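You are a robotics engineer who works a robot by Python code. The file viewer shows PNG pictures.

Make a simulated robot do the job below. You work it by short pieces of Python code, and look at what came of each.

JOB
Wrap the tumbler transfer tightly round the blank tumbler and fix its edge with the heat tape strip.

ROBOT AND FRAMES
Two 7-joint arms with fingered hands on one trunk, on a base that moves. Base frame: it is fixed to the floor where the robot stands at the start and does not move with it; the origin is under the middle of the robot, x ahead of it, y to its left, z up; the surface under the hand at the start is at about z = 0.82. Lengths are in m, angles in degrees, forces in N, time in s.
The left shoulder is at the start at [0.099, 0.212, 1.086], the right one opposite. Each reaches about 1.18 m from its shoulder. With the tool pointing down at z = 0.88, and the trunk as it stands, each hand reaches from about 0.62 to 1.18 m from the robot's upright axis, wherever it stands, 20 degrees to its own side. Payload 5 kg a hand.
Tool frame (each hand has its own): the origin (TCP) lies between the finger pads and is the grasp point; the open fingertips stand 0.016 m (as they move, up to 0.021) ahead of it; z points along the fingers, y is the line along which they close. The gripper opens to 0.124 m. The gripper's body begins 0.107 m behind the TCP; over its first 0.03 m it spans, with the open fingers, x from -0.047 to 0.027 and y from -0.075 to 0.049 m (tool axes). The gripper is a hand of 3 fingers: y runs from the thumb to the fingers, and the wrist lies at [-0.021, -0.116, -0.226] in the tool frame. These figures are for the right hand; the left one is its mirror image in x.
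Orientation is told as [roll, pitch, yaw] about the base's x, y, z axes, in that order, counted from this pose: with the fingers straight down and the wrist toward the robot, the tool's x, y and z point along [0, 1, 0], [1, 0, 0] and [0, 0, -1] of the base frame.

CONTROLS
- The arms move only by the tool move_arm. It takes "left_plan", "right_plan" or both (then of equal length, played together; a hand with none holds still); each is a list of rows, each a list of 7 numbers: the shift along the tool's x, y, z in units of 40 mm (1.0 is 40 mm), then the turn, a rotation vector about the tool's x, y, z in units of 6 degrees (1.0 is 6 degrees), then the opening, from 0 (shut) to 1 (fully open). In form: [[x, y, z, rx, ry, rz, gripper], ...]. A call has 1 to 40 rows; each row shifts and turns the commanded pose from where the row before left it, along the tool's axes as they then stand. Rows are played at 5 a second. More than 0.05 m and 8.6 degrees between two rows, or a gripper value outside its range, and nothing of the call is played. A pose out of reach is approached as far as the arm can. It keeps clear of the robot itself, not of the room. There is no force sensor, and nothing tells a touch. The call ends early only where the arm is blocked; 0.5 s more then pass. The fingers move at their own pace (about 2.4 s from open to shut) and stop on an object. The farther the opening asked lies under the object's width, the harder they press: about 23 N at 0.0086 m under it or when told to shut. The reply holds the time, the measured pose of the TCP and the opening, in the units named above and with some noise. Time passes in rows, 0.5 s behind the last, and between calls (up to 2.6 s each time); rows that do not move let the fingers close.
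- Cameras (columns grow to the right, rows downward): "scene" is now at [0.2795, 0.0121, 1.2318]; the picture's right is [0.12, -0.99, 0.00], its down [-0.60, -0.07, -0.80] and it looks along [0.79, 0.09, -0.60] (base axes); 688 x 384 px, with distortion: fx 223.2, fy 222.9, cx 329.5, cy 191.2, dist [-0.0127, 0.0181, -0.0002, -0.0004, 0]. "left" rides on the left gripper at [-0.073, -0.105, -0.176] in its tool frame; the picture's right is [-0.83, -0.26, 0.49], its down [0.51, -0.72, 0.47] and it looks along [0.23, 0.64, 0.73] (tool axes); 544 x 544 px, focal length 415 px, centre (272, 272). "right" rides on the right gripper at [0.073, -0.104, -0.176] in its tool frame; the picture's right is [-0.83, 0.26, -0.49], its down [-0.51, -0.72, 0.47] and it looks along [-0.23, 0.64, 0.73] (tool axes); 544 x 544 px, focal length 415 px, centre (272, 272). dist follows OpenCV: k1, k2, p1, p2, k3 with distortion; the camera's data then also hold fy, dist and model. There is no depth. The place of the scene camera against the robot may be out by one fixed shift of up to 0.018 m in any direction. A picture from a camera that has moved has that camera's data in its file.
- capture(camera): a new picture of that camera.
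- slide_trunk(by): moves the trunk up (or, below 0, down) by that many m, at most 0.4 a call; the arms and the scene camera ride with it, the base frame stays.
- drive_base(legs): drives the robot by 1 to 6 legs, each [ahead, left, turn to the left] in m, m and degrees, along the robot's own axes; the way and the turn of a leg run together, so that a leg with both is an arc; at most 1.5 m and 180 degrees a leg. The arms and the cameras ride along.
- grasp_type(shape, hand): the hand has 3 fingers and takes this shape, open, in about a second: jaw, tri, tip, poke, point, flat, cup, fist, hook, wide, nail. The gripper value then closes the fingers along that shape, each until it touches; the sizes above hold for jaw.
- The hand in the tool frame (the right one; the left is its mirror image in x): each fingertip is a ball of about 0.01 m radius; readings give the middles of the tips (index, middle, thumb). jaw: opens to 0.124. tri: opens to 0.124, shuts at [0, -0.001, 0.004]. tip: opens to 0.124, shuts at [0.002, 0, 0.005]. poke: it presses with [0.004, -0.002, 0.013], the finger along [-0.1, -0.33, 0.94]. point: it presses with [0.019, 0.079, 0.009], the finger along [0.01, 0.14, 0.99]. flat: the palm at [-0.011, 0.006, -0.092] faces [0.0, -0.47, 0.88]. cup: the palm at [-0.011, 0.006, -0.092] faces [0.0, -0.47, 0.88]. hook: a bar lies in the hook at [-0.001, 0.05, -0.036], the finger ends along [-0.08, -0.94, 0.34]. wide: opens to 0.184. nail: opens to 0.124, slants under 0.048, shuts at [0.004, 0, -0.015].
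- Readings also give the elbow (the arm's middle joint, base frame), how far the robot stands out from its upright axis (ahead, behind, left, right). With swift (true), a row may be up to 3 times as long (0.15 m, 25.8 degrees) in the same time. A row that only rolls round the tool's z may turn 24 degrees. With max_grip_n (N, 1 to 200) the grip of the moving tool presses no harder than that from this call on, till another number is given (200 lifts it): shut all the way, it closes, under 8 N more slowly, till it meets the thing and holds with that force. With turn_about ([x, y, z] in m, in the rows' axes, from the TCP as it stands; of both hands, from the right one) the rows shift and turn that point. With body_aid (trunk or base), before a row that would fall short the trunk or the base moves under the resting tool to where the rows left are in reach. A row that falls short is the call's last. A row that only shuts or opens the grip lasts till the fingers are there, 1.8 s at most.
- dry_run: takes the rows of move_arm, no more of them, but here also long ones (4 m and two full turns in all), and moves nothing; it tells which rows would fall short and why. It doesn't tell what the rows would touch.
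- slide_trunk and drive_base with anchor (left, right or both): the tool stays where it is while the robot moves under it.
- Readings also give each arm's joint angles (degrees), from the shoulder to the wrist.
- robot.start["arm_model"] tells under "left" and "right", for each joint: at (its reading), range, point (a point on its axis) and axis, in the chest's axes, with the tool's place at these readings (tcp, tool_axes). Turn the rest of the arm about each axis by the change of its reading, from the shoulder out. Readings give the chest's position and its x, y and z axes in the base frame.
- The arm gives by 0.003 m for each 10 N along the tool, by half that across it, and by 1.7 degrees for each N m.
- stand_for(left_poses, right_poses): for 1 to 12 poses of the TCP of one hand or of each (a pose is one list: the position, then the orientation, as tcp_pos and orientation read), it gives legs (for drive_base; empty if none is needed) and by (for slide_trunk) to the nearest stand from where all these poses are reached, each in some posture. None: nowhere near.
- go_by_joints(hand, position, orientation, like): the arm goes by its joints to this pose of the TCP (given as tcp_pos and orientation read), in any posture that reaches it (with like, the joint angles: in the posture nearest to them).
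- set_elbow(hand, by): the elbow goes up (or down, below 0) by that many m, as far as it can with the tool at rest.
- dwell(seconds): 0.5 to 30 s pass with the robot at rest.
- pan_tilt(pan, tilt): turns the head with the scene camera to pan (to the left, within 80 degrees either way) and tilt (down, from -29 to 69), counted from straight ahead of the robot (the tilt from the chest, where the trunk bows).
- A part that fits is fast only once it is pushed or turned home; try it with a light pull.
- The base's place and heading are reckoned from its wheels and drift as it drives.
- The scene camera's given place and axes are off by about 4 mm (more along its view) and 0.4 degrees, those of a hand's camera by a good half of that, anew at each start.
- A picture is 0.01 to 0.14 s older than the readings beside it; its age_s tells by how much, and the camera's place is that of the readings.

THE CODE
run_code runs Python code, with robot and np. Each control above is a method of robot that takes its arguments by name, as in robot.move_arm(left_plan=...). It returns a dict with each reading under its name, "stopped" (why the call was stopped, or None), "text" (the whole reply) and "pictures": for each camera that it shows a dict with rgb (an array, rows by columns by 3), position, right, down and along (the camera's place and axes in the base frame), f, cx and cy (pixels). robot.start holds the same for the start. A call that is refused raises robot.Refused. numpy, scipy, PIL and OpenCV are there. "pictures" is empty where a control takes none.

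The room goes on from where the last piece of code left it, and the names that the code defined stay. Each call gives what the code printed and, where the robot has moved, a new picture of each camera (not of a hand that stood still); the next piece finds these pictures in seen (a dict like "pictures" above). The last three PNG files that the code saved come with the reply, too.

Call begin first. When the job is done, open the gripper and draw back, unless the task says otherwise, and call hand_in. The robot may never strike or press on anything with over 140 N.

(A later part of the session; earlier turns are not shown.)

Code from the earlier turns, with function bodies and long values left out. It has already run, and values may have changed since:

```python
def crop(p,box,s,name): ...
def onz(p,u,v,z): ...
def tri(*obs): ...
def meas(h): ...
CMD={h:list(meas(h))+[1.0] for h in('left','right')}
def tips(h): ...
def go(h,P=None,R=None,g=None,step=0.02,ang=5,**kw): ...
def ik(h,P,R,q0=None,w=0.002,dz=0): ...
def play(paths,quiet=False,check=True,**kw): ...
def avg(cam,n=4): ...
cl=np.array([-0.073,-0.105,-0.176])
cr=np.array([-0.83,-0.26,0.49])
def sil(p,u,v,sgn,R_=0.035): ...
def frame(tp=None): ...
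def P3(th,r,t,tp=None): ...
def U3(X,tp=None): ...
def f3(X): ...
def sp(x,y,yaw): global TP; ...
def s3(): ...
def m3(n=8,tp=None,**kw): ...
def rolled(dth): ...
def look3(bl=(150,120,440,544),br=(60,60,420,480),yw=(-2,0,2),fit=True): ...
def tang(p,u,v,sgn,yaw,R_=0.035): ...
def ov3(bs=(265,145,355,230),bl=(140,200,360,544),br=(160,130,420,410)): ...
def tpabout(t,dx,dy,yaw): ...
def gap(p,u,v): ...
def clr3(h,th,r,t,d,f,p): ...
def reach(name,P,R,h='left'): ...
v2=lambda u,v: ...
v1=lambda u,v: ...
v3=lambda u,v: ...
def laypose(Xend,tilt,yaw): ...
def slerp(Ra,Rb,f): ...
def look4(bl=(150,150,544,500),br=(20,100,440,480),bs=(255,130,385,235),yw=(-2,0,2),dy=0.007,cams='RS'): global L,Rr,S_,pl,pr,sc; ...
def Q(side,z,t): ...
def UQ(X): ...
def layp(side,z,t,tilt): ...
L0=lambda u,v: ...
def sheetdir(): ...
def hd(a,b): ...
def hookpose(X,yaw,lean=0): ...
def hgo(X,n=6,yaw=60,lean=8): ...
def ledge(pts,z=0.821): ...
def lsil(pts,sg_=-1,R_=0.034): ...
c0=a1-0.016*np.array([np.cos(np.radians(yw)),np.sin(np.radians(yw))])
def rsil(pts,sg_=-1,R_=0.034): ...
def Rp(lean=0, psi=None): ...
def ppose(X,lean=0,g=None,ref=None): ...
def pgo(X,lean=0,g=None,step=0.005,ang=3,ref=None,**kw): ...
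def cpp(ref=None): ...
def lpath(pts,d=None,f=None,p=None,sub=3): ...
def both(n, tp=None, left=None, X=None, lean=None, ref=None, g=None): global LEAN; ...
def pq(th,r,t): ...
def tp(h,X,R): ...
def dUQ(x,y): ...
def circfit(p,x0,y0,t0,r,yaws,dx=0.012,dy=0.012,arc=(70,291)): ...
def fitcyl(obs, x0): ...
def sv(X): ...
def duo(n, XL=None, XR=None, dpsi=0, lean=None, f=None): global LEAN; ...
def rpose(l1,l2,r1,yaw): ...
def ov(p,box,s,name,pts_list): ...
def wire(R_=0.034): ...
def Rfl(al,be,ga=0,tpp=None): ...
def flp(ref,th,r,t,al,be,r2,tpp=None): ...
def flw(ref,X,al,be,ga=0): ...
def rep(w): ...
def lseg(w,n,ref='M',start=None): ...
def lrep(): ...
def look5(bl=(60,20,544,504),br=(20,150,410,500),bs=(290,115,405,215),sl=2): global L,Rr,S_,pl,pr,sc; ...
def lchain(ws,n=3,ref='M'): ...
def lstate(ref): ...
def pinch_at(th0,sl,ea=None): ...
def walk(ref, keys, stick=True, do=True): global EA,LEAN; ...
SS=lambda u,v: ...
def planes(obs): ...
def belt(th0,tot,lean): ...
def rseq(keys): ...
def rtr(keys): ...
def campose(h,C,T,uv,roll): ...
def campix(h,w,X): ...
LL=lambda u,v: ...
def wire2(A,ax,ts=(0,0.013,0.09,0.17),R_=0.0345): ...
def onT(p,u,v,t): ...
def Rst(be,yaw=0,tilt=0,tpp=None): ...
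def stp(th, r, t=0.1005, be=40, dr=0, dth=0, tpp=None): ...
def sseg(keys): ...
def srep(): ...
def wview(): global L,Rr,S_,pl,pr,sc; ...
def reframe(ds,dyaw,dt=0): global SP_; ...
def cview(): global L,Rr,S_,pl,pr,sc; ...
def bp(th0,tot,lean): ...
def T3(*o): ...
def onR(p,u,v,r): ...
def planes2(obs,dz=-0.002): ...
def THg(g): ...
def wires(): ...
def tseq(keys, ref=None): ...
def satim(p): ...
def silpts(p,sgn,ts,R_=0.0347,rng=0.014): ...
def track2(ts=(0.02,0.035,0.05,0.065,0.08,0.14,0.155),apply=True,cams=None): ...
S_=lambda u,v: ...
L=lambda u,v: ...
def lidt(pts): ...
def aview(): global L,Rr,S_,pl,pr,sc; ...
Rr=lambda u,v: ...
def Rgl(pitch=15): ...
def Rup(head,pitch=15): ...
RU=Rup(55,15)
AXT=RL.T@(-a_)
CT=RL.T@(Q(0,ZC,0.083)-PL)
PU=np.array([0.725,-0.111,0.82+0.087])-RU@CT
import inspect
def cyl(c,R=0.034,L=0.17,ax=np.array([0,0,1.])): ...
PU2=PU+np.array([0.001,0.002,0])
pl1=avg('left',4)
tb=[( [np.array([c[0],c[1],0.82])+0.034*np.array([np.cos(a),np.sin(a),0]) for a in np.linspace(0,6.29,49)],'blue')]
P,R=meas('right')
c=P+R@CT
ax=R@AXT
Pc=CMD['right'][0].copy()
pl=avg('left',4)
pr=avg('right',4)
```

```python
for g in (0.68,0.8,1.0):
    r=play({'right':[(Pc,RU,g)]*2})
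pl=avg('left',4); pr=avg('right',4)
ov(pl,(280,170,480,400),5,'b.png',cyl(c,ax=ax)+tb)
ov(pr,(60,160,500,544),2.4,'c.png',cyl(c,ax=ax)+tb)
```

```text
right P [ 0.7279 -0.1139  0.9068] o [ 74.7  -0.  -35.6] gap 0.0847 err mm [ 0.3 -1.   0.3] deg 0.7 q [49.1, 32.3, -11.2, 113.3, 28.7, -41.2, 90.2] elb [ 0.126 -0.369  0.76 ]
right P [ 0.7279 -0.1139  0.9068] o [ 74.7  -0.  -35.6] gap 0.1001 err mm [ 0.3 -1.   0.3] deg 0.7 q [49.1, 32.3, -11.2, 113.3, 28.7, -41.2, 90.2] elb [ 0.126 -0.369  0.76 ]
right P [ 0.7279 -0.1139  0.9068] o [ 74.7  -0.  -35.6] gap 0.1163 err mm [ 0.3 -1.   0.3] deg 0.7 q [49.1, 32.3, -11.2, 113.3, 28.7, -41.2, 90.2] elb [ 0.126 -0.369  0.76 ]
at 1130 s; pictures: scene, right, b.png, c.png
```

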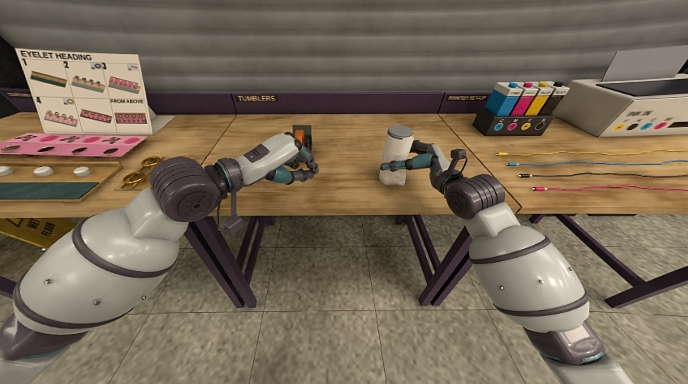

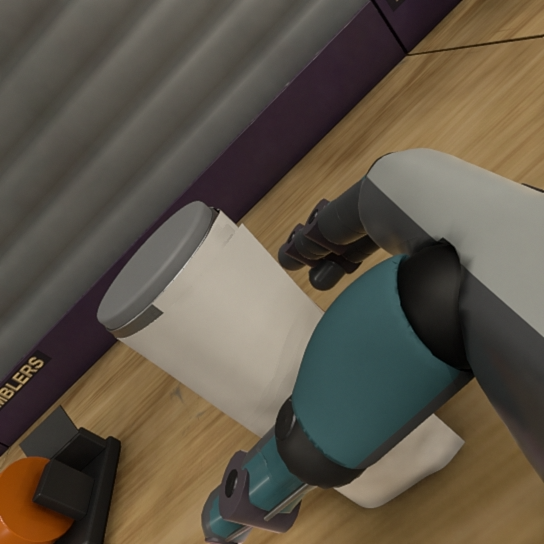

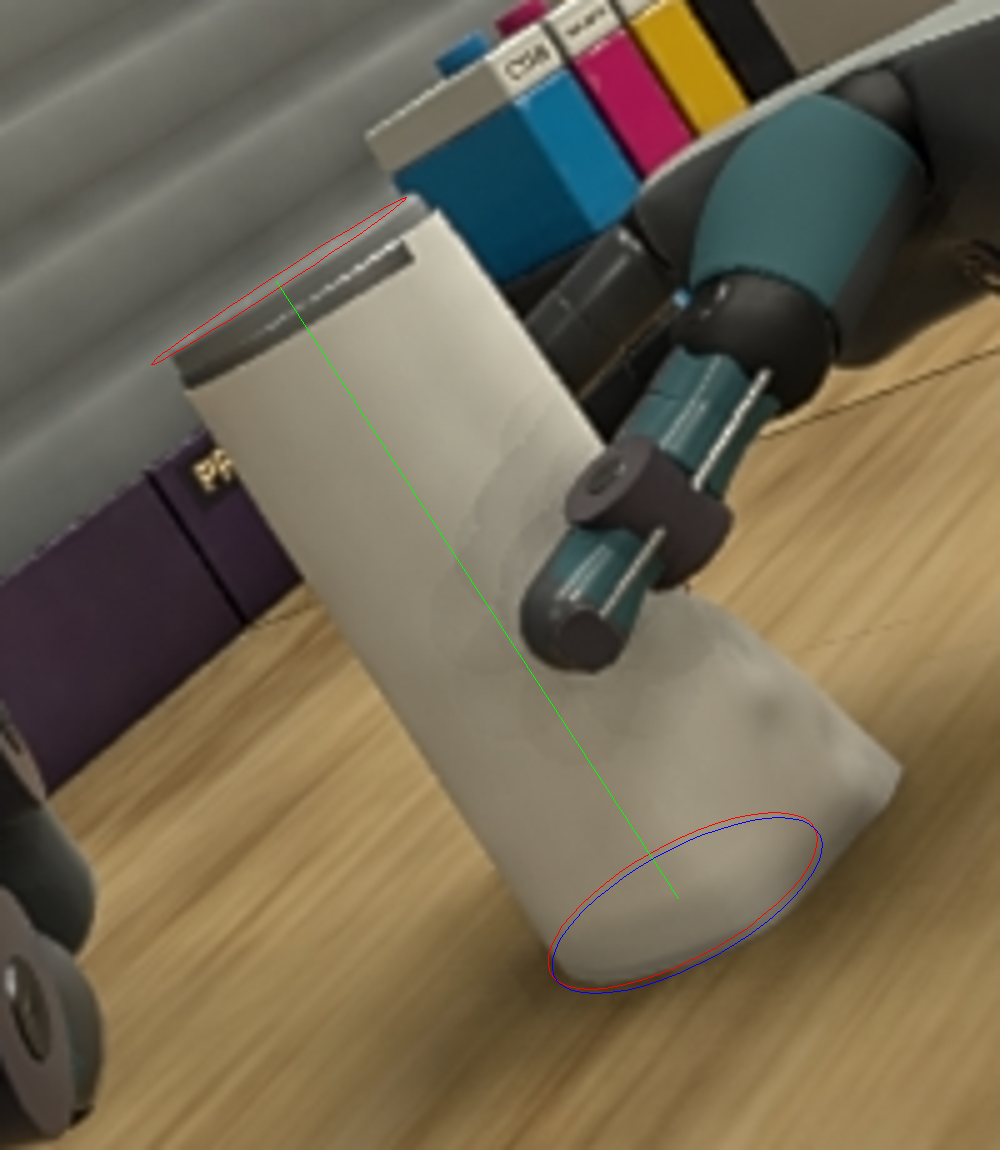

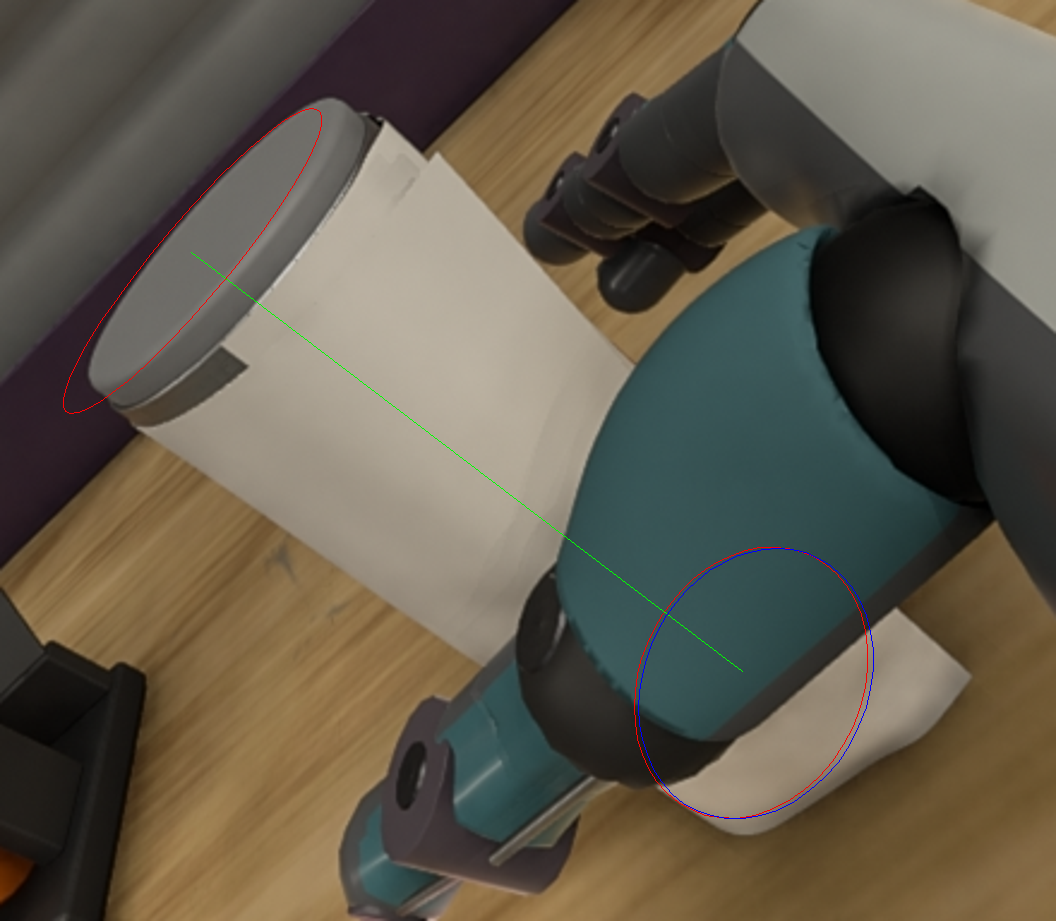

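```python
zt=RU[:,2]
r=go('right',Pc-zt*0.09+np.array([0,0,0.005]),RU,1.0,step=0.012)
pl=avg('left',4); pr=avg('right',4); ps=avg('scene',4)
crop(pl,(280,170,480,400),5,'a.png')
crop(ps,(360,110,440,200),10,'b.png')
crop(pr,(0,100,444,544),2.4,'c.png')
```

```text
right P [ 0.6779 -0.1863  0.9335] o [ 74.7  -0.  -35.6] gap 0.1163 err mm [ 0.1 -2.2 -1.3] deg 0.7 q [42.2, 42.2, -4.1, 118.8, 37.5, -39.3, 90.9] elb [ 0.074 -0.438  0.798]
at 1139 s; pictures: scene, right, a.png, b.png, c.png
```

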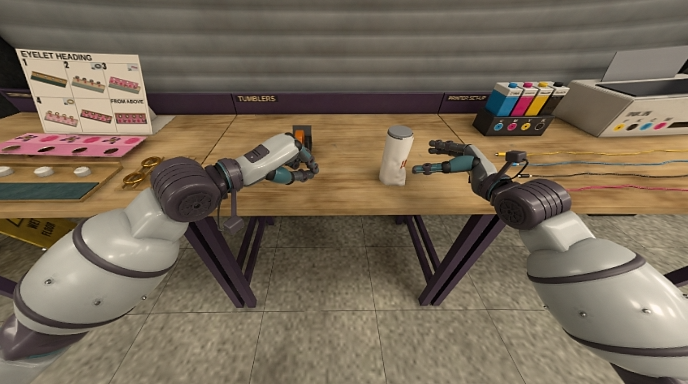

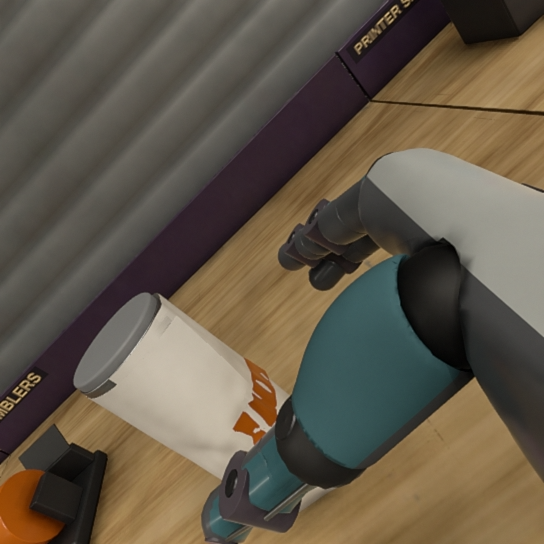

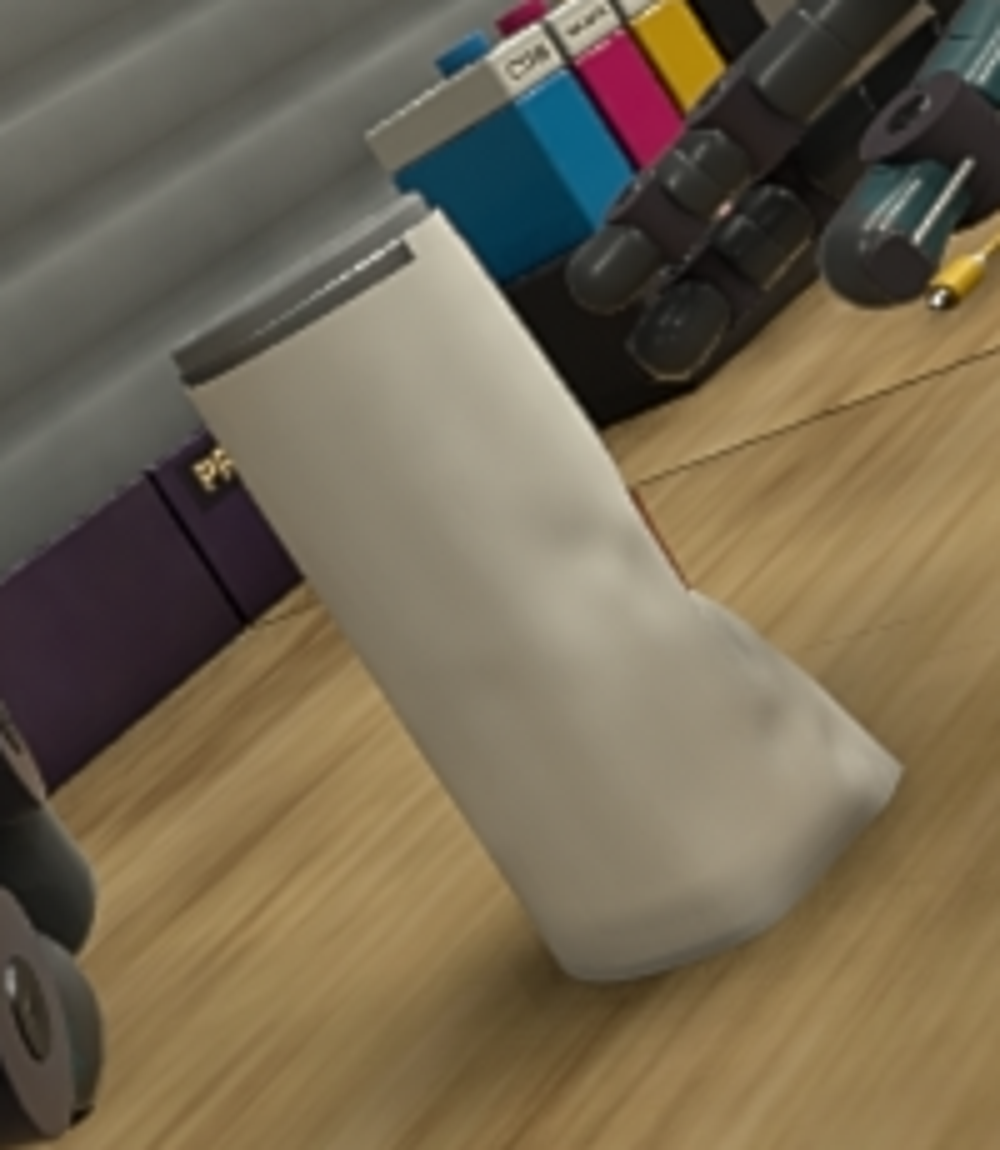

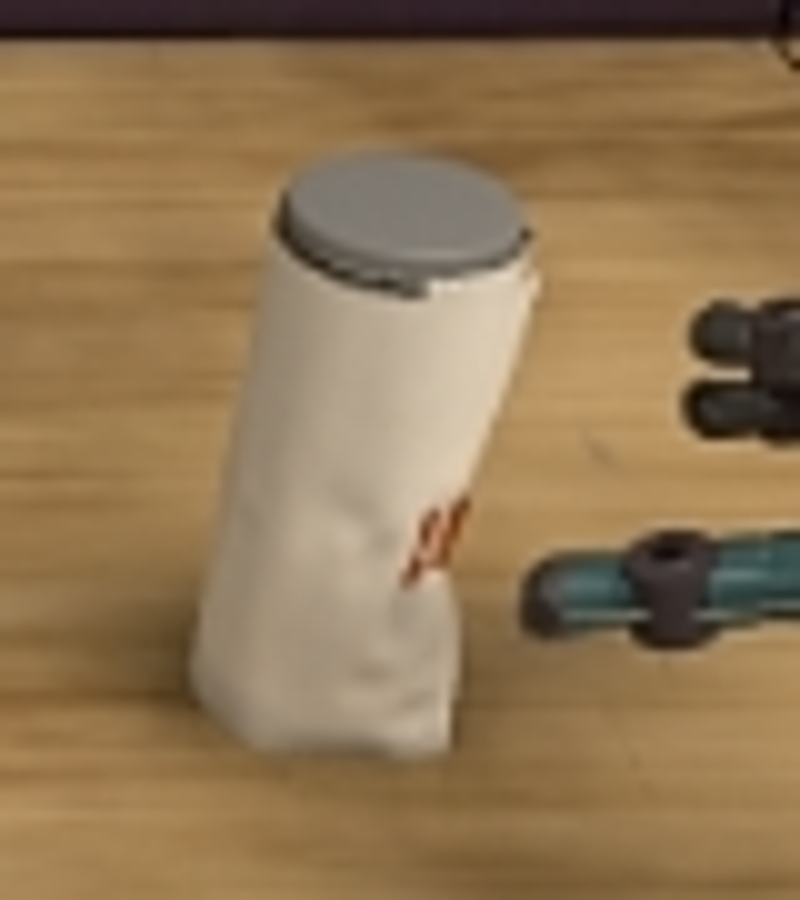

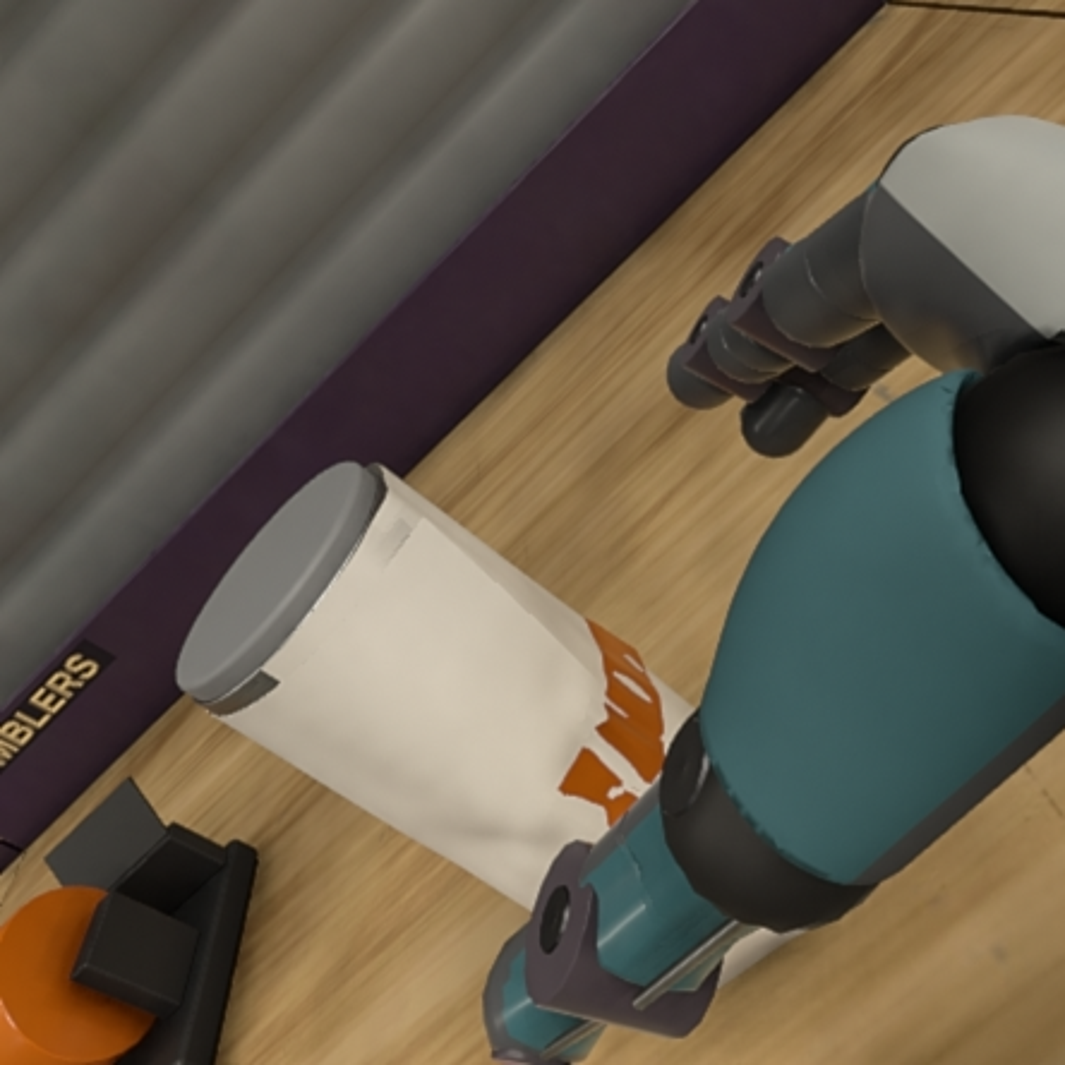

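```python
T0=np.array([0.727,-0.111,0.88])
for C in ([0.66,-0.40,1.0],[0.72,-0.42,1.02],[0.60,-0.38,1.0]):
  for uv in ((150,250),(150,150),(100,330)):
    for roll in (-30,0,30):
        P,R,g=campose('right',np.array(C),T0,uv,roll)
        q,e,a,pts=ik('right',P,R)
        print(C,uv,roll,P.round(3),np.round(np.linalg.norm((P-T0)[:2]),3),q,e,a,pts[:,2].round(2)[-4:])
```

```text
[0.66, -0.4, 1.0] (150, 250) -30 [ 0.708 -0.252  0.849] 0.142 [ 74.  30.   2.  63.  89. -97.  -7.] 0.0 0.0 [0.85 0.86 0.95 0.92]
[0.66, -0.4, 1.0] (150, 250) 0 [ 0.667 -0.241  0.853] 0.143 [ 66.  32.   2.  73.  93. -95.  26.] 0.0 0.0 [0.82 0.84 0.93 0.91]
[0.66, -0.4, 1.0] (150, 250) 30 [ 0.635 -0.224  0.876] 0.145 [ 59.  36.   2.  83.  98. -93.  60.] 0.0 0.0 [0.81 0.83 0.94 0.92]
[0.66, -0.4, 1.0] (150, 150) -30 [ 0.681 -0.275  0.824] 0.17 [  76.   32.   -4.   61.   85. -103.  -11.] 0.0 0.0 [0.87 0.88 0.96 0.93]
[0.66, -0.4, 1.0] (150, 150) 0 [ 0.627 -0.255  0.842] 0.175 [  69.   34.   -1.   69.   93. -107.   21.] 0.0 0.0 [0.84 0.85 0.94 0.91]
[0.66, -0.4, 1.0] (150, 150) 30 [ 0.592 -0.23   0.884] 0.18 [  61.   35.    1.   80.  103. -106.   57.] 0.0 0.0 [0.82 0.84 0.94 0.92]
[0.66, -0.4, 1.0] (100, 330) -30 [ 0.749 -0.256  0.865] 0.146 [ 73.  28.   5.  65.  89. -86.  -7.] 0.0 0.0 [0.84 0.85 0.94 0.93]
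[0.66, -0.4, 1.0] (100, 330) 0 [ 0.709 -0.253  0.848] 0.144 [ 65.  33.   2.  75.  89. -84.  26.] 0.0 0.0 [0.82 0.84 0.93 0.91]
[0.66, -0.4, 1.0] (100, 330) 30 [ 0.666 -0.242  0.851] 0.144 [ 58.  38.  -0.  85.  90. -85.  61.] 0.0 0.0 [0.82 0.84 0.95 0.92]
[0.72, -0.42, 1.02] (150, 250) -30 [ 0.729 -0.271  0.862] 0.16 [  88.   27.   -0.   42.   81. -109.  -15.] 0.0 0.0 [0.93 0.92 0.96 0.94]
[0.72, -0.42, 1.02] (150, 250) 0 [ 0.687 -0.267  0.87 ] 0.161 [  79.   30.   -0.   56.   88. -110.   21.] 0.0 0.0 [0.88 0.88 0.96 0.93]
[0.72, -0.42, 1.02] (150, 250) 30 [ 0.655 -0.255  0.896] 0.161 [  71.   34.   -1.   69.   95. -109.   57.] 0.0 0.0 [0.85 0.87 0.97 0.94]
[0.72, -0.42, 1.02] (150, 150) -30 [ 0.703 -0.3    0.84 ] 0.19 [  92.   30.  -13.   38.   81. -113.  -23.] 0.0 0.0 [0.96 0.94 0.98 0.94]
[0.72, -0.42, 1.02] (150, 150) 0 [ 0.649 -0.288  0.863] 0.194 [  84.   38.  -21.   51.  100. -113.   13.] 0.0 0.0 [0.93 0.92 0.96 0.93]
[0.72, -0.42, 1.02] (150, 150) 30 [ 0.614 -0.267  0.908] 0.193 [  75.   41.  -15.   64.  111. -113.   52.] 0.0 0.0 [0.9  0.9  0.97 0.94]
[0.72, -0.42, 1.02] (100, 330) -30 [ 0.771 -0.268  0.874] 0.163 [ 87.  26.   3.  44.  82. -99. -15.] 0.0 0.0 [0.92 0.91 0.96 0.94]
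[0.72, -0.42, 1.02] (100, 330) 0 [ 0.73  -0.273  0.86 ] 0.162 [ 77.  31.  -0.  58.  85. -98.  19.] 0.0 0.0 [0.87 0.88 0.96 0.93]
[0.72, -0.42, 1.02] (100, 330) 30 [ 0.687 -0.269  0.868] 0.163 [  71.   36.   -3.   70.   88. -100.   54.] 0.0 0.0 [0.86 0.88 0.98 0.94]
[0.6, -0.38, 1.0] (150, 250) -30 [ 0.684 -0.247  0.85 ] 0.143 [ 62.  33.   3.  80.  91. -83.   1.] 0.0 0.0 [0.81 0.84 0.95 0.93]
[0.6, -0.38, 1.0] (150, 250) 0 [ 0.646 -0.229  0.851] 0.143 [ 55.  35.   4.  87.  93. -81.  33.] 0.0 0.0 [0.8  0.82 0.93 0.91]
[0.6, -0.38, 1.0] (150, 250) 30 [ 0.616 -0.205  0.872] 0.146 [ 49.  38.   4.  97.  95. -79.  67.] 0.0 0.0 [0.79 0.82 0.94 0.92]
[0.6, -0.38, 1.0] (150, 150) -30 [ 0.653 -0.265  0.824] 0.171 [ 64.  37.  -2.  79.  89. -91.  -1.] 0.0 0.0 [0.84 0.86 0.96 0.93]
[0.6, -0.38, 1.0] (150, 150) 0 [ 0.603 -0.235  0.838] 0.175 [ 57.  38.   1.  85.  95. -93.  30.] 0.0 0.0 [0.81 0.83 0.94 0.91]
[0.6, -0.38, 1.0] (150, 150) 30 [ 0.572 -0.202  0.878] 0.18 [ 50.  38.   4.  94. 102. -90.  62.] 0.0 0.0 [0.8  0.82 0.94 0.92]
[0.6, -0.38, 1.0] (100, 330) -30 [ 0.722 -0.258  0.868] 0.147 [ 61.  32.   6.  81.  89. -73.   1.] 0.0 0.0 [0.8  0.83 0.95 0.93]
[0.6, -0.38, 1.0] (100, 330) 0 [ 0.684 -0.249  0.849] 0.144 [ 54.  37.   3.  89.  87. -70.  35.] 0.0 0.0 [0.8  0.82 0.93 0.91]
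[0.6, -0.38, 1.0] (100, 330) 30 [ 0.644 -0.23   0.85 ] 0.145 [ 48.  42.   2.  98.  87. -71.  70.] 0.0 0.0 [0.81 0.83 0.94 0.92]
at 1139 s; pictures: none, as the robot has not moved
```

```python
P1=CMD['right'][0]-zt*0.03
r=go('right',P1,RU,1.0)
r=go('right',P1-RU[:,1]*0.085+np.array([0,0,-0.02]),RU,0.3)
pr=avg('right',4)
crop(pr,(0,100,400,500),2.7,'c.png')
```

```text
right P [ 0.6612 -0.208   0.9426] o [ 74.7  -0.  -35.6] gap 0.1163 err mm [ 0.  -0.2  0. ] deg 0.7 q [39.0, 45.3, -0.9, 120.3, 40.8, -38.2, 90.7] elb [ 0.05  -0.459  0.813]
right P [ 0.591  -0.1595  0.9239] o [ 74.7  -0.  -35.6] gap 0.047 err mm [-0.6 -0.5  1.3] deg 0.7 q [29.8, 40.3, 1.9, 130.7, 32.0, -41.1, 94.2] elb [-0.005 -0.43   0.777]
at 1143 s; pictures: scene, right, c.png
```

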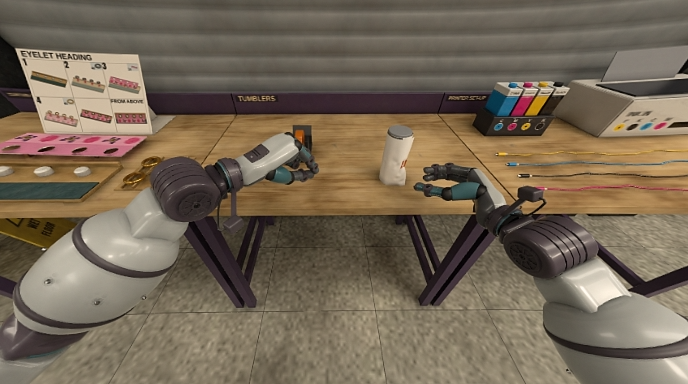

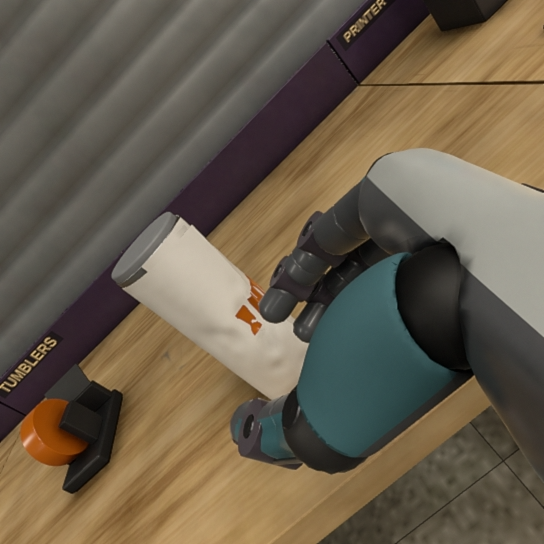

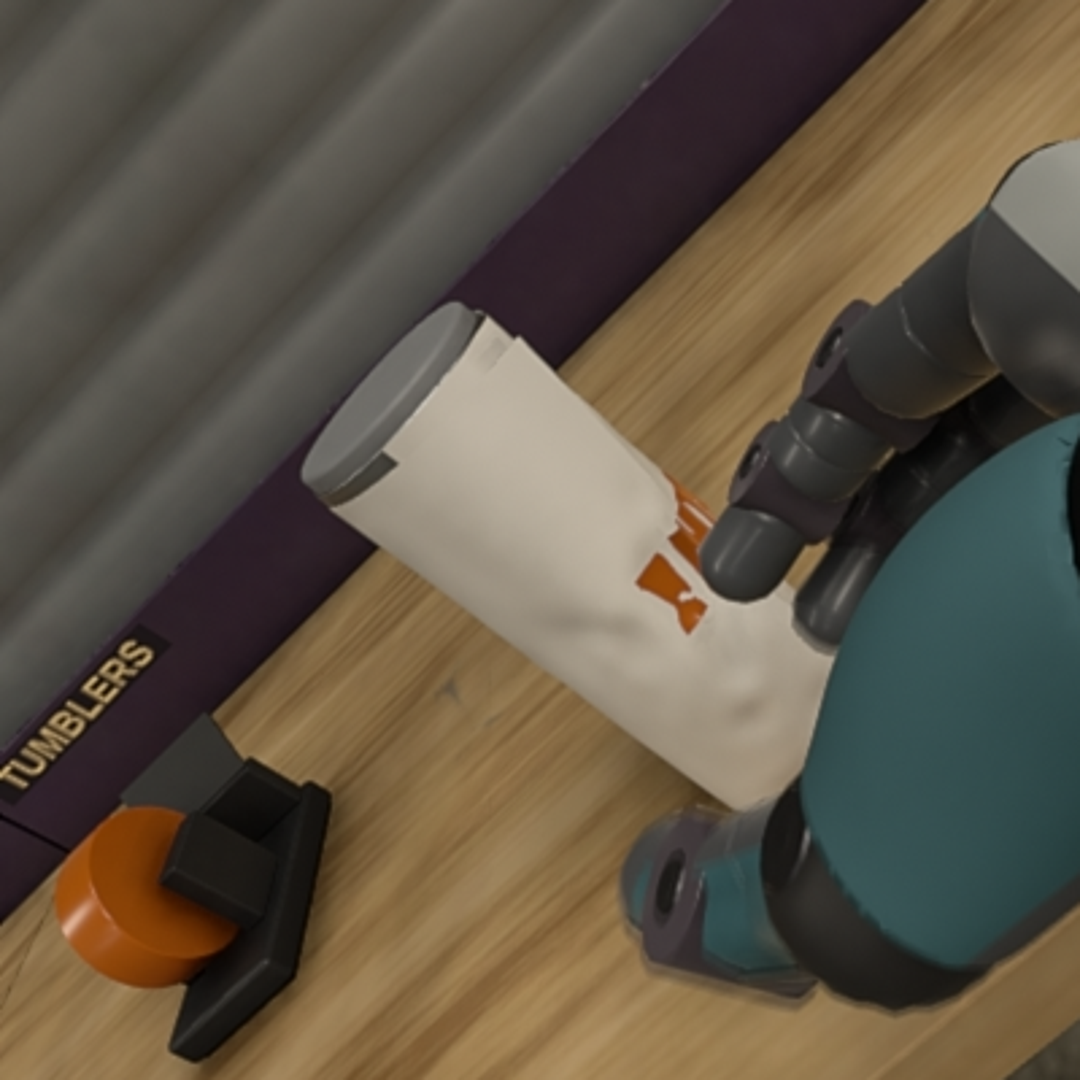

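```python
def handpts(P,R,h='right'):
    s=1 if h=='right' else -1
    L=np.array([[x*s,y,z] for x in (-0.037,0.031) for y in (-0.05,0.06) for z in (-0.159,0.015)])
    return L@R.T+P
for C in ([0.68,-0.38,1.08],[0.75,-0.38,1.08],[0.64,-0.36,1.06]):
  for uv in ((130,230),(200,120),(100,330)):
    for roll in (0,30,60):
        P,R,g=campose('right',np.array(C),T0,uv,roll)
        q,e,a,pts=ik('right',P,R)
        print(C,uv,roll,P.round(3),np.round(np.linalg.norm((P-T0)[:2]),3),q,e,a,handpts(P,R)[:,2].min().round(3))
```

```text
[0.68, -0.38, 1.08] (130, 230) 0 [ 0.654 -0.266  0.897] 0.171 [  73.   37.   -3.   76.   84. -106.   38.] 0.0 0.0 0.83
[0.68, -0.38, 1.08] (130, 230) 30 [ 0.622 -0.24   0.925] 0.166 [  67.   40.   -2.   86.   91. -106.   74.] 0.0 0.0 0.853
[0.68, -0.38, 1.08] (130, 230) 60 [ 0.613 -0.21   0.963] 0.151 [  66.   42.   -3.   93.   99. -104.  111.] 0.0 0.0 0.898
[0.68, -0.38, 1.08] (200, 120) 0 [ 0.596 -0.252  0.926] 0.192 [  74.   41.  -11.   75.  103. -113.   45.] 0.0 0.0 0.856
[0.68, -0.38, 1.08] (200, 120) 30 [ 0.587 -0.214  0.975] 0.173 [  67.   37.    1.   85.  106. -111.   84.] 0.0 0.0 0.887
[0.68, -0.38, 1.08] (200, 120) 60 [ 0.611 -0.182  1.023] 0.137 [ 65.  39.   1.  94. 111. -99. 118.] 0.0 0.0 0.919
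[0.68, -0.38, 1.08] (100, 330) 0 [ 0.702 -0.271  0.894] 0.162 [ 71.  37.  -3.  78.  80. -93.  38.] 0.0 0.0 0.832
[0.68, -0.38, 1.08] (100, 330) 30 [ 0.661 -0.258  0.901] 0.161 [ 67.  41.  -4.  88.  82. -98.  73.] 0.0 0.0 0.83
[0.68, -0.38, 1.08] (100, 330) 60 [ 0.632 -0.235  0.925] 0.156 [  66.   44.   -5.   95.   87. -103.  109.] 0.0 0.0 0.858
[0.75, -0.38, 1.08] (130, 230) 0 [ 0.684 -0.274  0.902] 0.168 [  87.   36.  -17.   57.   87. -113.   29.] 0.0 0.0 0.833
[0.75, -0.38, 1.08] (130, 230) 30 [ 0.652 -0.254  0.933] 0.161 [  81.   41.  -17.   69.   97. -113.   66.] 0.0 0.0 0.862
[0.75, -0.38, 1.08] (130, 230) 60 [ 0.642 -0.225  0.973] 0.143 [  79.   43.  -15.   78.  104. -113.  105.] 0.0 0.0 0.912
[0.75, -0.38, 1.08] (200, 120) 0 [ 0.627 -0.269  0.94 ] 0.186 [  96.   47.  -49.   56.  122. -113.   33.] 0.0 0.0 0.869
[0.75, -0.38, 1.08] (200, 120) 30 [ 0.619 -0.232  0.989] 0.162 [  83.   45.  -25.   69.  120. -113.   77.] 0.0 0.0 0.893
[0.75, -0.38, 1.08] (200, 120) 60 [ 0.643 -0.197  1.034] 0.12 [  76.   35.   -4.   78.  112. -113.  119.] 0.0 0.0 0.93
[0.75, -0.38, 1.08] (100, 330) 0 [ 0.733 -0.271  0.893] 0.16 [  84.   31.   -5.   59.   74. -106.   27.] 0.0 0.0 0.828
[0.75, -0.38, 1.08] (100, 330) 30 [ 0.691 -0.265  0.906] 0.158 [  79.   35.   -6.   71.   77. -111.   63.] 0.0 0.0 0.834
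[0.75, -0.38, 1.08] (100, 330) 60 [ 0.661 -0.248  0.933] 0.152 [  78.   42.  -14.   79.   89. -113.  100.] 0.0 0.0 0.868
[0.64, -0.36, 1.06] (130, 230) 0 [ 0.641 -0.242  0.878] 0.156 [ 64.  39.  -2.  86.  86. -95.  42.] 0.0 0.0 0.813
[0.64, -0.36, 1.06] (130, 230) 30 [ 0.611 -0.213  0.903] 0.155 [ 59.  41.  -1.  95.  91. -95.  77.] 0.0 0.0 0.831
[0.64, -0.36, 1.06] (130, 230) 60 [ 0.602 -0.183  0.941] 0.144 [ 57.  43.  -1. 102.  96. -93. 113.] 0.0 0.0 0.874
[0.64, -0.36, 1.06] (200, 120) 0 [ 0.584 -0.223  0.901] 0.182 [  65.   36.   -0.   85.   96. -109.   47.] 0.0 0.0 0.833
[0.64, -0.36, 1.06] (200, 120) 30 [ 0.575 -0.185  0.949] 0.169 [  59.   37.    2.   94.  104. -101.   82.] 0.0 0.0 0.865
[0.64, -0.36, 1.06] (200, 120) 60 [ 0.596 -0.156  1.   ] 0.138 [ 57.  38.   2. 102. 107. -89. 116.] 0.0 0.0 0.891
[0.64, -0.36, 1.06] (100, 330) 0 [ 0.689 -0.253  0.878] 0.147 [ 63.  39.  -2.  88.  80. -82.  43.] 0.0 0.0 0.819
[0.64, -0.36, 1.06] (100, 330) 30 [ 0.649 -0.235  0.883] 0.147 [ 58.  43.  -2.  97.  81. -86.  78.] 0.0 0.0 0.812
[0.64, -0.36, 1.06] (100, 330) 60 [ 0.621 -0.209  0.905] 0.144 [ 58.  45.  -3. 104.  84. -92. 114.] 0.0 0.0 0.836
at 1143 s; pictures: none, as the robot has not moved
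```

```python
P,R,g=campose('right',np.array([0.69,-0.38,1.08]),T0,(150,220),40)
print(P,handpts(P,R)[:,2].min(),ik('right',P,R)[:3])
r=go('right',CMD['right'][0]+np.array([0,-0.03,0.04]),RU,0.3)
r=go('right',P,R,0.3)
pr=avg('right',4)
crop(pr,(0,60,340,400),3.2,'c.png')
```

```text
[ 0.6206 -0.2233  0.9468] 0.8766573976863872 (array([  68.,   39.,   -2.,   87.,   96., -107.,   88.]), np.float64(0.0), np.float64(0.0))
right P [ 0.5904 -0.1903  0.9624] o [ 74.5   0.  -35.6] gap 0.0344 err mm [-1.1 -1.3 -0.2] deg 0.8 q [30.7, 45.3, 5.8, 130.9, 38.4, -42.2, 94.7] elb [-0.001 -0.461  0.809]
right P [ 0.621  -0.2238  0.9469] o [80.8 67.8  5.2] gap 0.0344 err mm [ 0.5 -0.6  0.1] deg 0.5 q [70.8, 52.4, -19.3, 87.5, 109.0, -92.9, 85.4] elb [ 0.189 -0.491  0.926]
at 1148 s; pictures: scene, right, c.png
```

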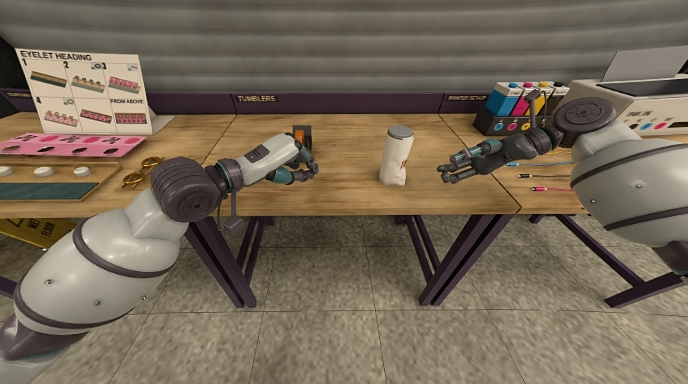

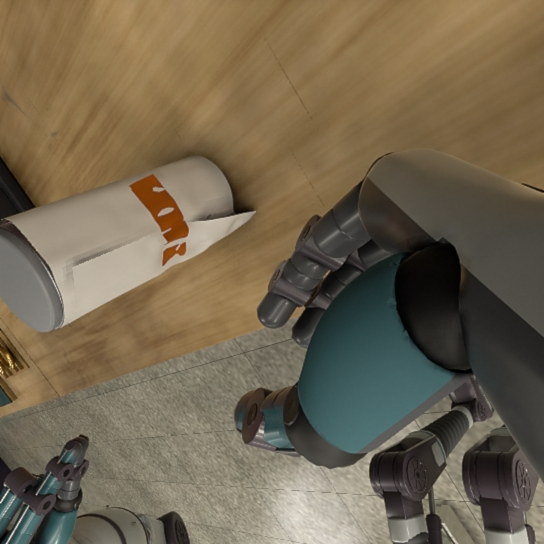

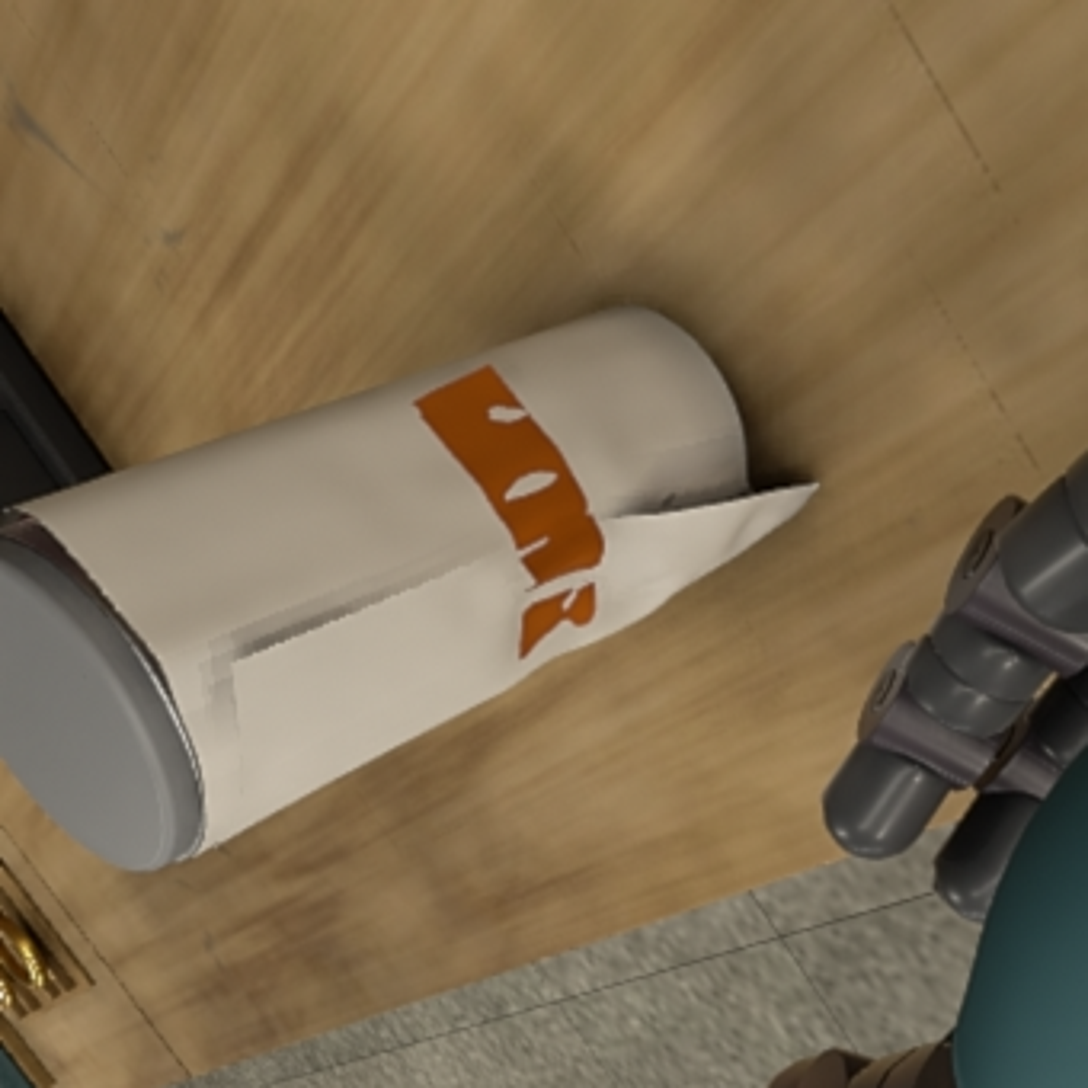

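```python
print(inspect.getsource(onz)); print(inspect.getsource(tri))
cr=onz(pr,(255.6,211.6),0.821); cl=onz(pl,(280+902/5,170+770/5),0.821)
print(cr,cl)
try: print(tri([(pr,(255.6,211.6)),(pl,(280+902/5,170+770/5))]))
except Exception as e: print(e)
for uv in [(745,440),(720,370),(680,325),(640,307),(750,490)]:
    X=onz(pr,(uv[0]/3.2,60+uv[1]/3.2),0.821);print(uv,X)
for uv in [(580,978),(640,978),(700,962),(775,922),(830,860),(890,800)]:
    X=onz(pl,(280+uv[0]/5,170+uv[1]/5),0.821);print(uv,X)
c0=np.array([0.728,-0.111,0.905])
ov(pr,(0,60,340,400),3.2,'c.png',cyl(c0))
ov(pl,(280,170,480,400),5,'b.png',cyl(c0))
```

```text
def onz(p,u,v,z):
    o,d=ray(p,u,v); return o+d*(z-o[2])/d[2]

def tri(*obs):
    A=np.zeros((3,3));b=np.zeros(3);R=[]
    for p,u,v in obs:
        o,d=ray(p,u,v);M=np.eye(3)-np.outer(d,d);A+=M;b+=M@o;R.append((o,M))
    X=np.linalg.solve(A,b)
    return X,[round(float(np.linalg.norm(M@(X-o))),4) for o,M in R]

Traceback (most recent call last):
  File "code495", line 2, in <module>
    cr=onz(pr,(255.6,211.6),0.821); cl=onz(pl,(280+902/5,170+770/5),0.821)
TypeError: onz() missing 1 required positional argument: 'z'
at 1148 s; pictures: none, as the robot has not moved
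```

```python
cr=onz(pr,255.6,211.6,0.821); cl=onz(pl,280+902/5,170+770/5,0.821)
print(cr,cl)
print(tri((pr,255.6,211.6),(pl,280+902/5,170+770/5)))
c0=np.array([0.728,-0.111,0.905])
def pol(X): d=X[:2]-c0[:2]; return round(np.linalg.norm(d)*1000,1), round(np.degrees(np.arctan2(d[1],d[0])))
for uv in [(750,490),(745,440),(720,370),(680,325),(640,307)]:
    X=onz(pr,uv[0]/3.2,60+uv[1]/3.2,0.821);print(uv,X,pol(X))
for uv in [(580,978),(640,978),(700,962),(775,922),(830,860),(890,800),(902,770)]:
    X=onz(pl,280+uv[0]/5,170+uv[1]/5,0.821);print(uv,X,pol(X))
ov(pr,(0,60,340,400),3.2,'c.png',cyl(c0))
ov(pl,(280,170,480,400),5,'b.png',cyl(c0))
```

```text
[ 0.6895 -0.1544  0.821 ] [ 0.6881 -0.1548  0.821 ]
(array([ 0.689 , -0.1549,  0.821 ]), [0.0006, 0.0006])
(750, 490) [ 0.698  -0.1332  0.821 ] (np.float64(37.3), -144)
(745, 440) [ 0.7095 -0.1413  0.821 ] (np.float64(35.5), -121)
(720, 370) [ 0.7276 -0.1469  0.821 ] (np.float64(35.9), -91)
(680, 325) [ 0.7428 -0.1435  0.821 ] (np.float64(35.7), -66)
(640, 307) [ 0.7529 -0.135   0.821 ] (np.float64(34.6), -44)
(580, 978) [ 0.7382 -0.0836  0.821 ] (np.float64(29.2), 69)
(640, 978) [ 0.7183 -0.0807  0.821 ] (np.float64(31.8), 108)
(700, 962) [ 0.7037 -0.0843  0.821 ] (np.float64(36.1), 132)
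(775, 922) [ 0.6908 -0.0965  0.821 ] (np.float64(40.0), 159)
(830, 860) [ 0.6888 -0.1191  0.821 ] (np.float64(40.0), -168)
(890, 800) [ 0.6847 -0.1415  0.821 ] (np.float64(53.0), -145)
(902, 770) [ 0.6881 -0.1548  0.821 ] (np.float64(59.2), -132)
at 1148 s; pictures: c.png, b.png
```

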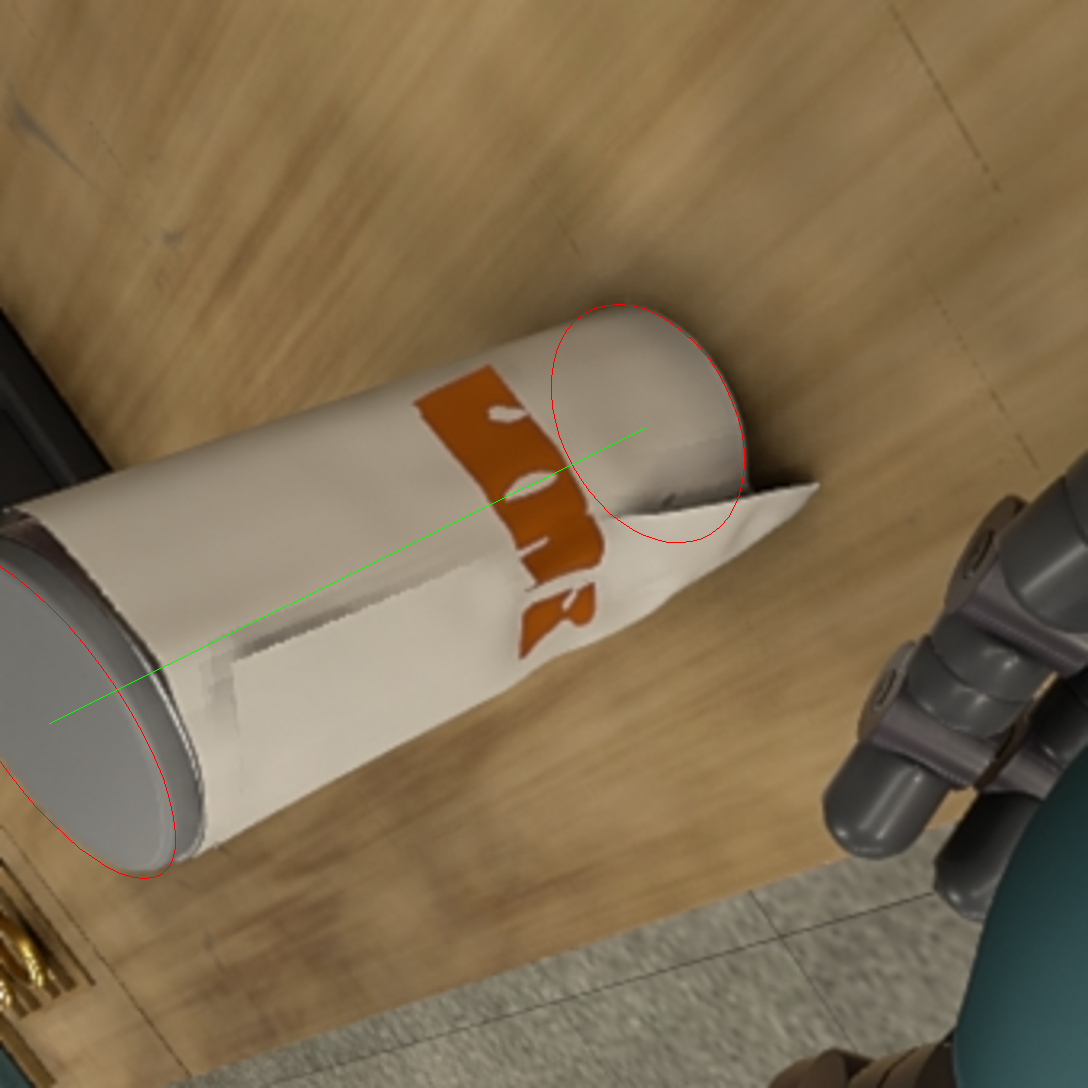

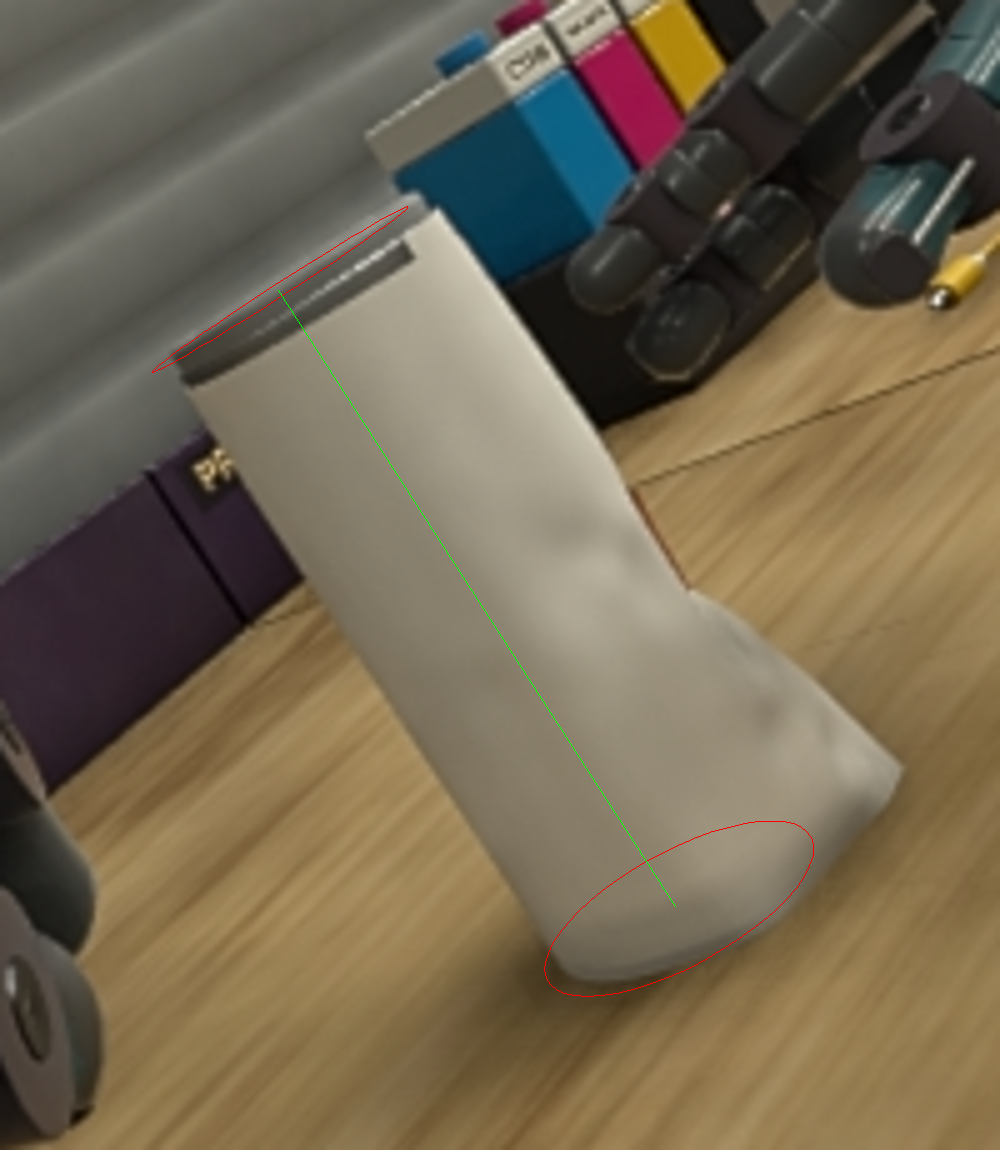

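```python
Pg=np.array([0.7295,-0.1140,0.909])
r=go('right',np.array([0.62,-0.21,0.96]),RU,0.3)
r=go('right',Pg-zt*0.12,RU,1.0)
r=play({'right':[(Pg-zt*0.12,RU,1.0)]*3})
r=go('right',Pg-zt*0.04,RU,1.0,step=0.015)
r=go('right',Pg,RU,1.0,step=0.008)
r=play({'right':[(Pg,RU,0.72)]*3})
pl0=avg('left',4); pr0=avg('right',4)
crop(pl0,(280,170,480,400),5,'a.png'); crop(pr0,(60,160,500,544),2.4,'c.png')
print(tips('right'))
```

```text
right P [ 0.6184 -0.2103  0.9607] o [ 74.8   0.1 -35.4] gap 0.0344 err mm [-1.6 -0.3  0.7] deg 0.5 q [33.1, 48.0, 4.0, 126.1, 41.0, -38.8, 94.1] elb [ 0.014 -0.476  0.825]
right P [ 0.6628 -0.2108  0.9404] o [ 74.9   0.1 -35.4] gap 0.0735 err mm [-0.3 -1.9  0.3] deg 0.4 q [39.1, 46.2, -1.5, 119.5, 41.1, -36.9, 91.3] elb [ 0.05  -0.463  0.817]
right P [ 0.6629 -0.2108  0.9404] o [ 74.9   0.1 -35.4] gap 0.1156 err mm [-0.1 -1.8  0.3] deg 0.4 q [39.1, 46.2, -1.5, 119.6, 41.0, -36.9, 91.4] elb [ 0.05  -0.463  0.817]
right P [ 0.7076 -0.1467  0.9197] o [ 74.9   0.1 -35.4] gap 0.1156 err mm [ 0.3 -1.   0.3] deg 0.4 q [46.8, 37.7, -9.1, 115.9, 32.3, -40.0, 92.1] elb [ 0.105 -0.406  0.777]
right P [ 0.7279 -0.1146  0.9085] o [ 74.9   0.1 -35.4] gap 0.1156 err mm [-1.6 -0.6 -0.5] deg 0.4 q [49.4, 33.2, -11.8, 113.4, 28.6, -40.7, 91.5] elb [ 0.127 -0.372  0.766]
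right P [ 0.7279 -0.1149  0.9082] o [ 74.9   0.1 -35.4] gap 0.0881 err mm [-1.6 -0.9 -0.8] deg 0.4 q [49.4, 33.2, -11.8, 113.3, 28.6, -40.7, 91.5] elb [ 0.125 -0.375  0.762]
[[ 0.7757 -0.1405  0.9146]
 [ 0.7734 -0.146   0.8923]
 [ 0.6845 -0.0809  0.907 ]]
at 1158 s; pictures: scene, right, a.png, c.png
```

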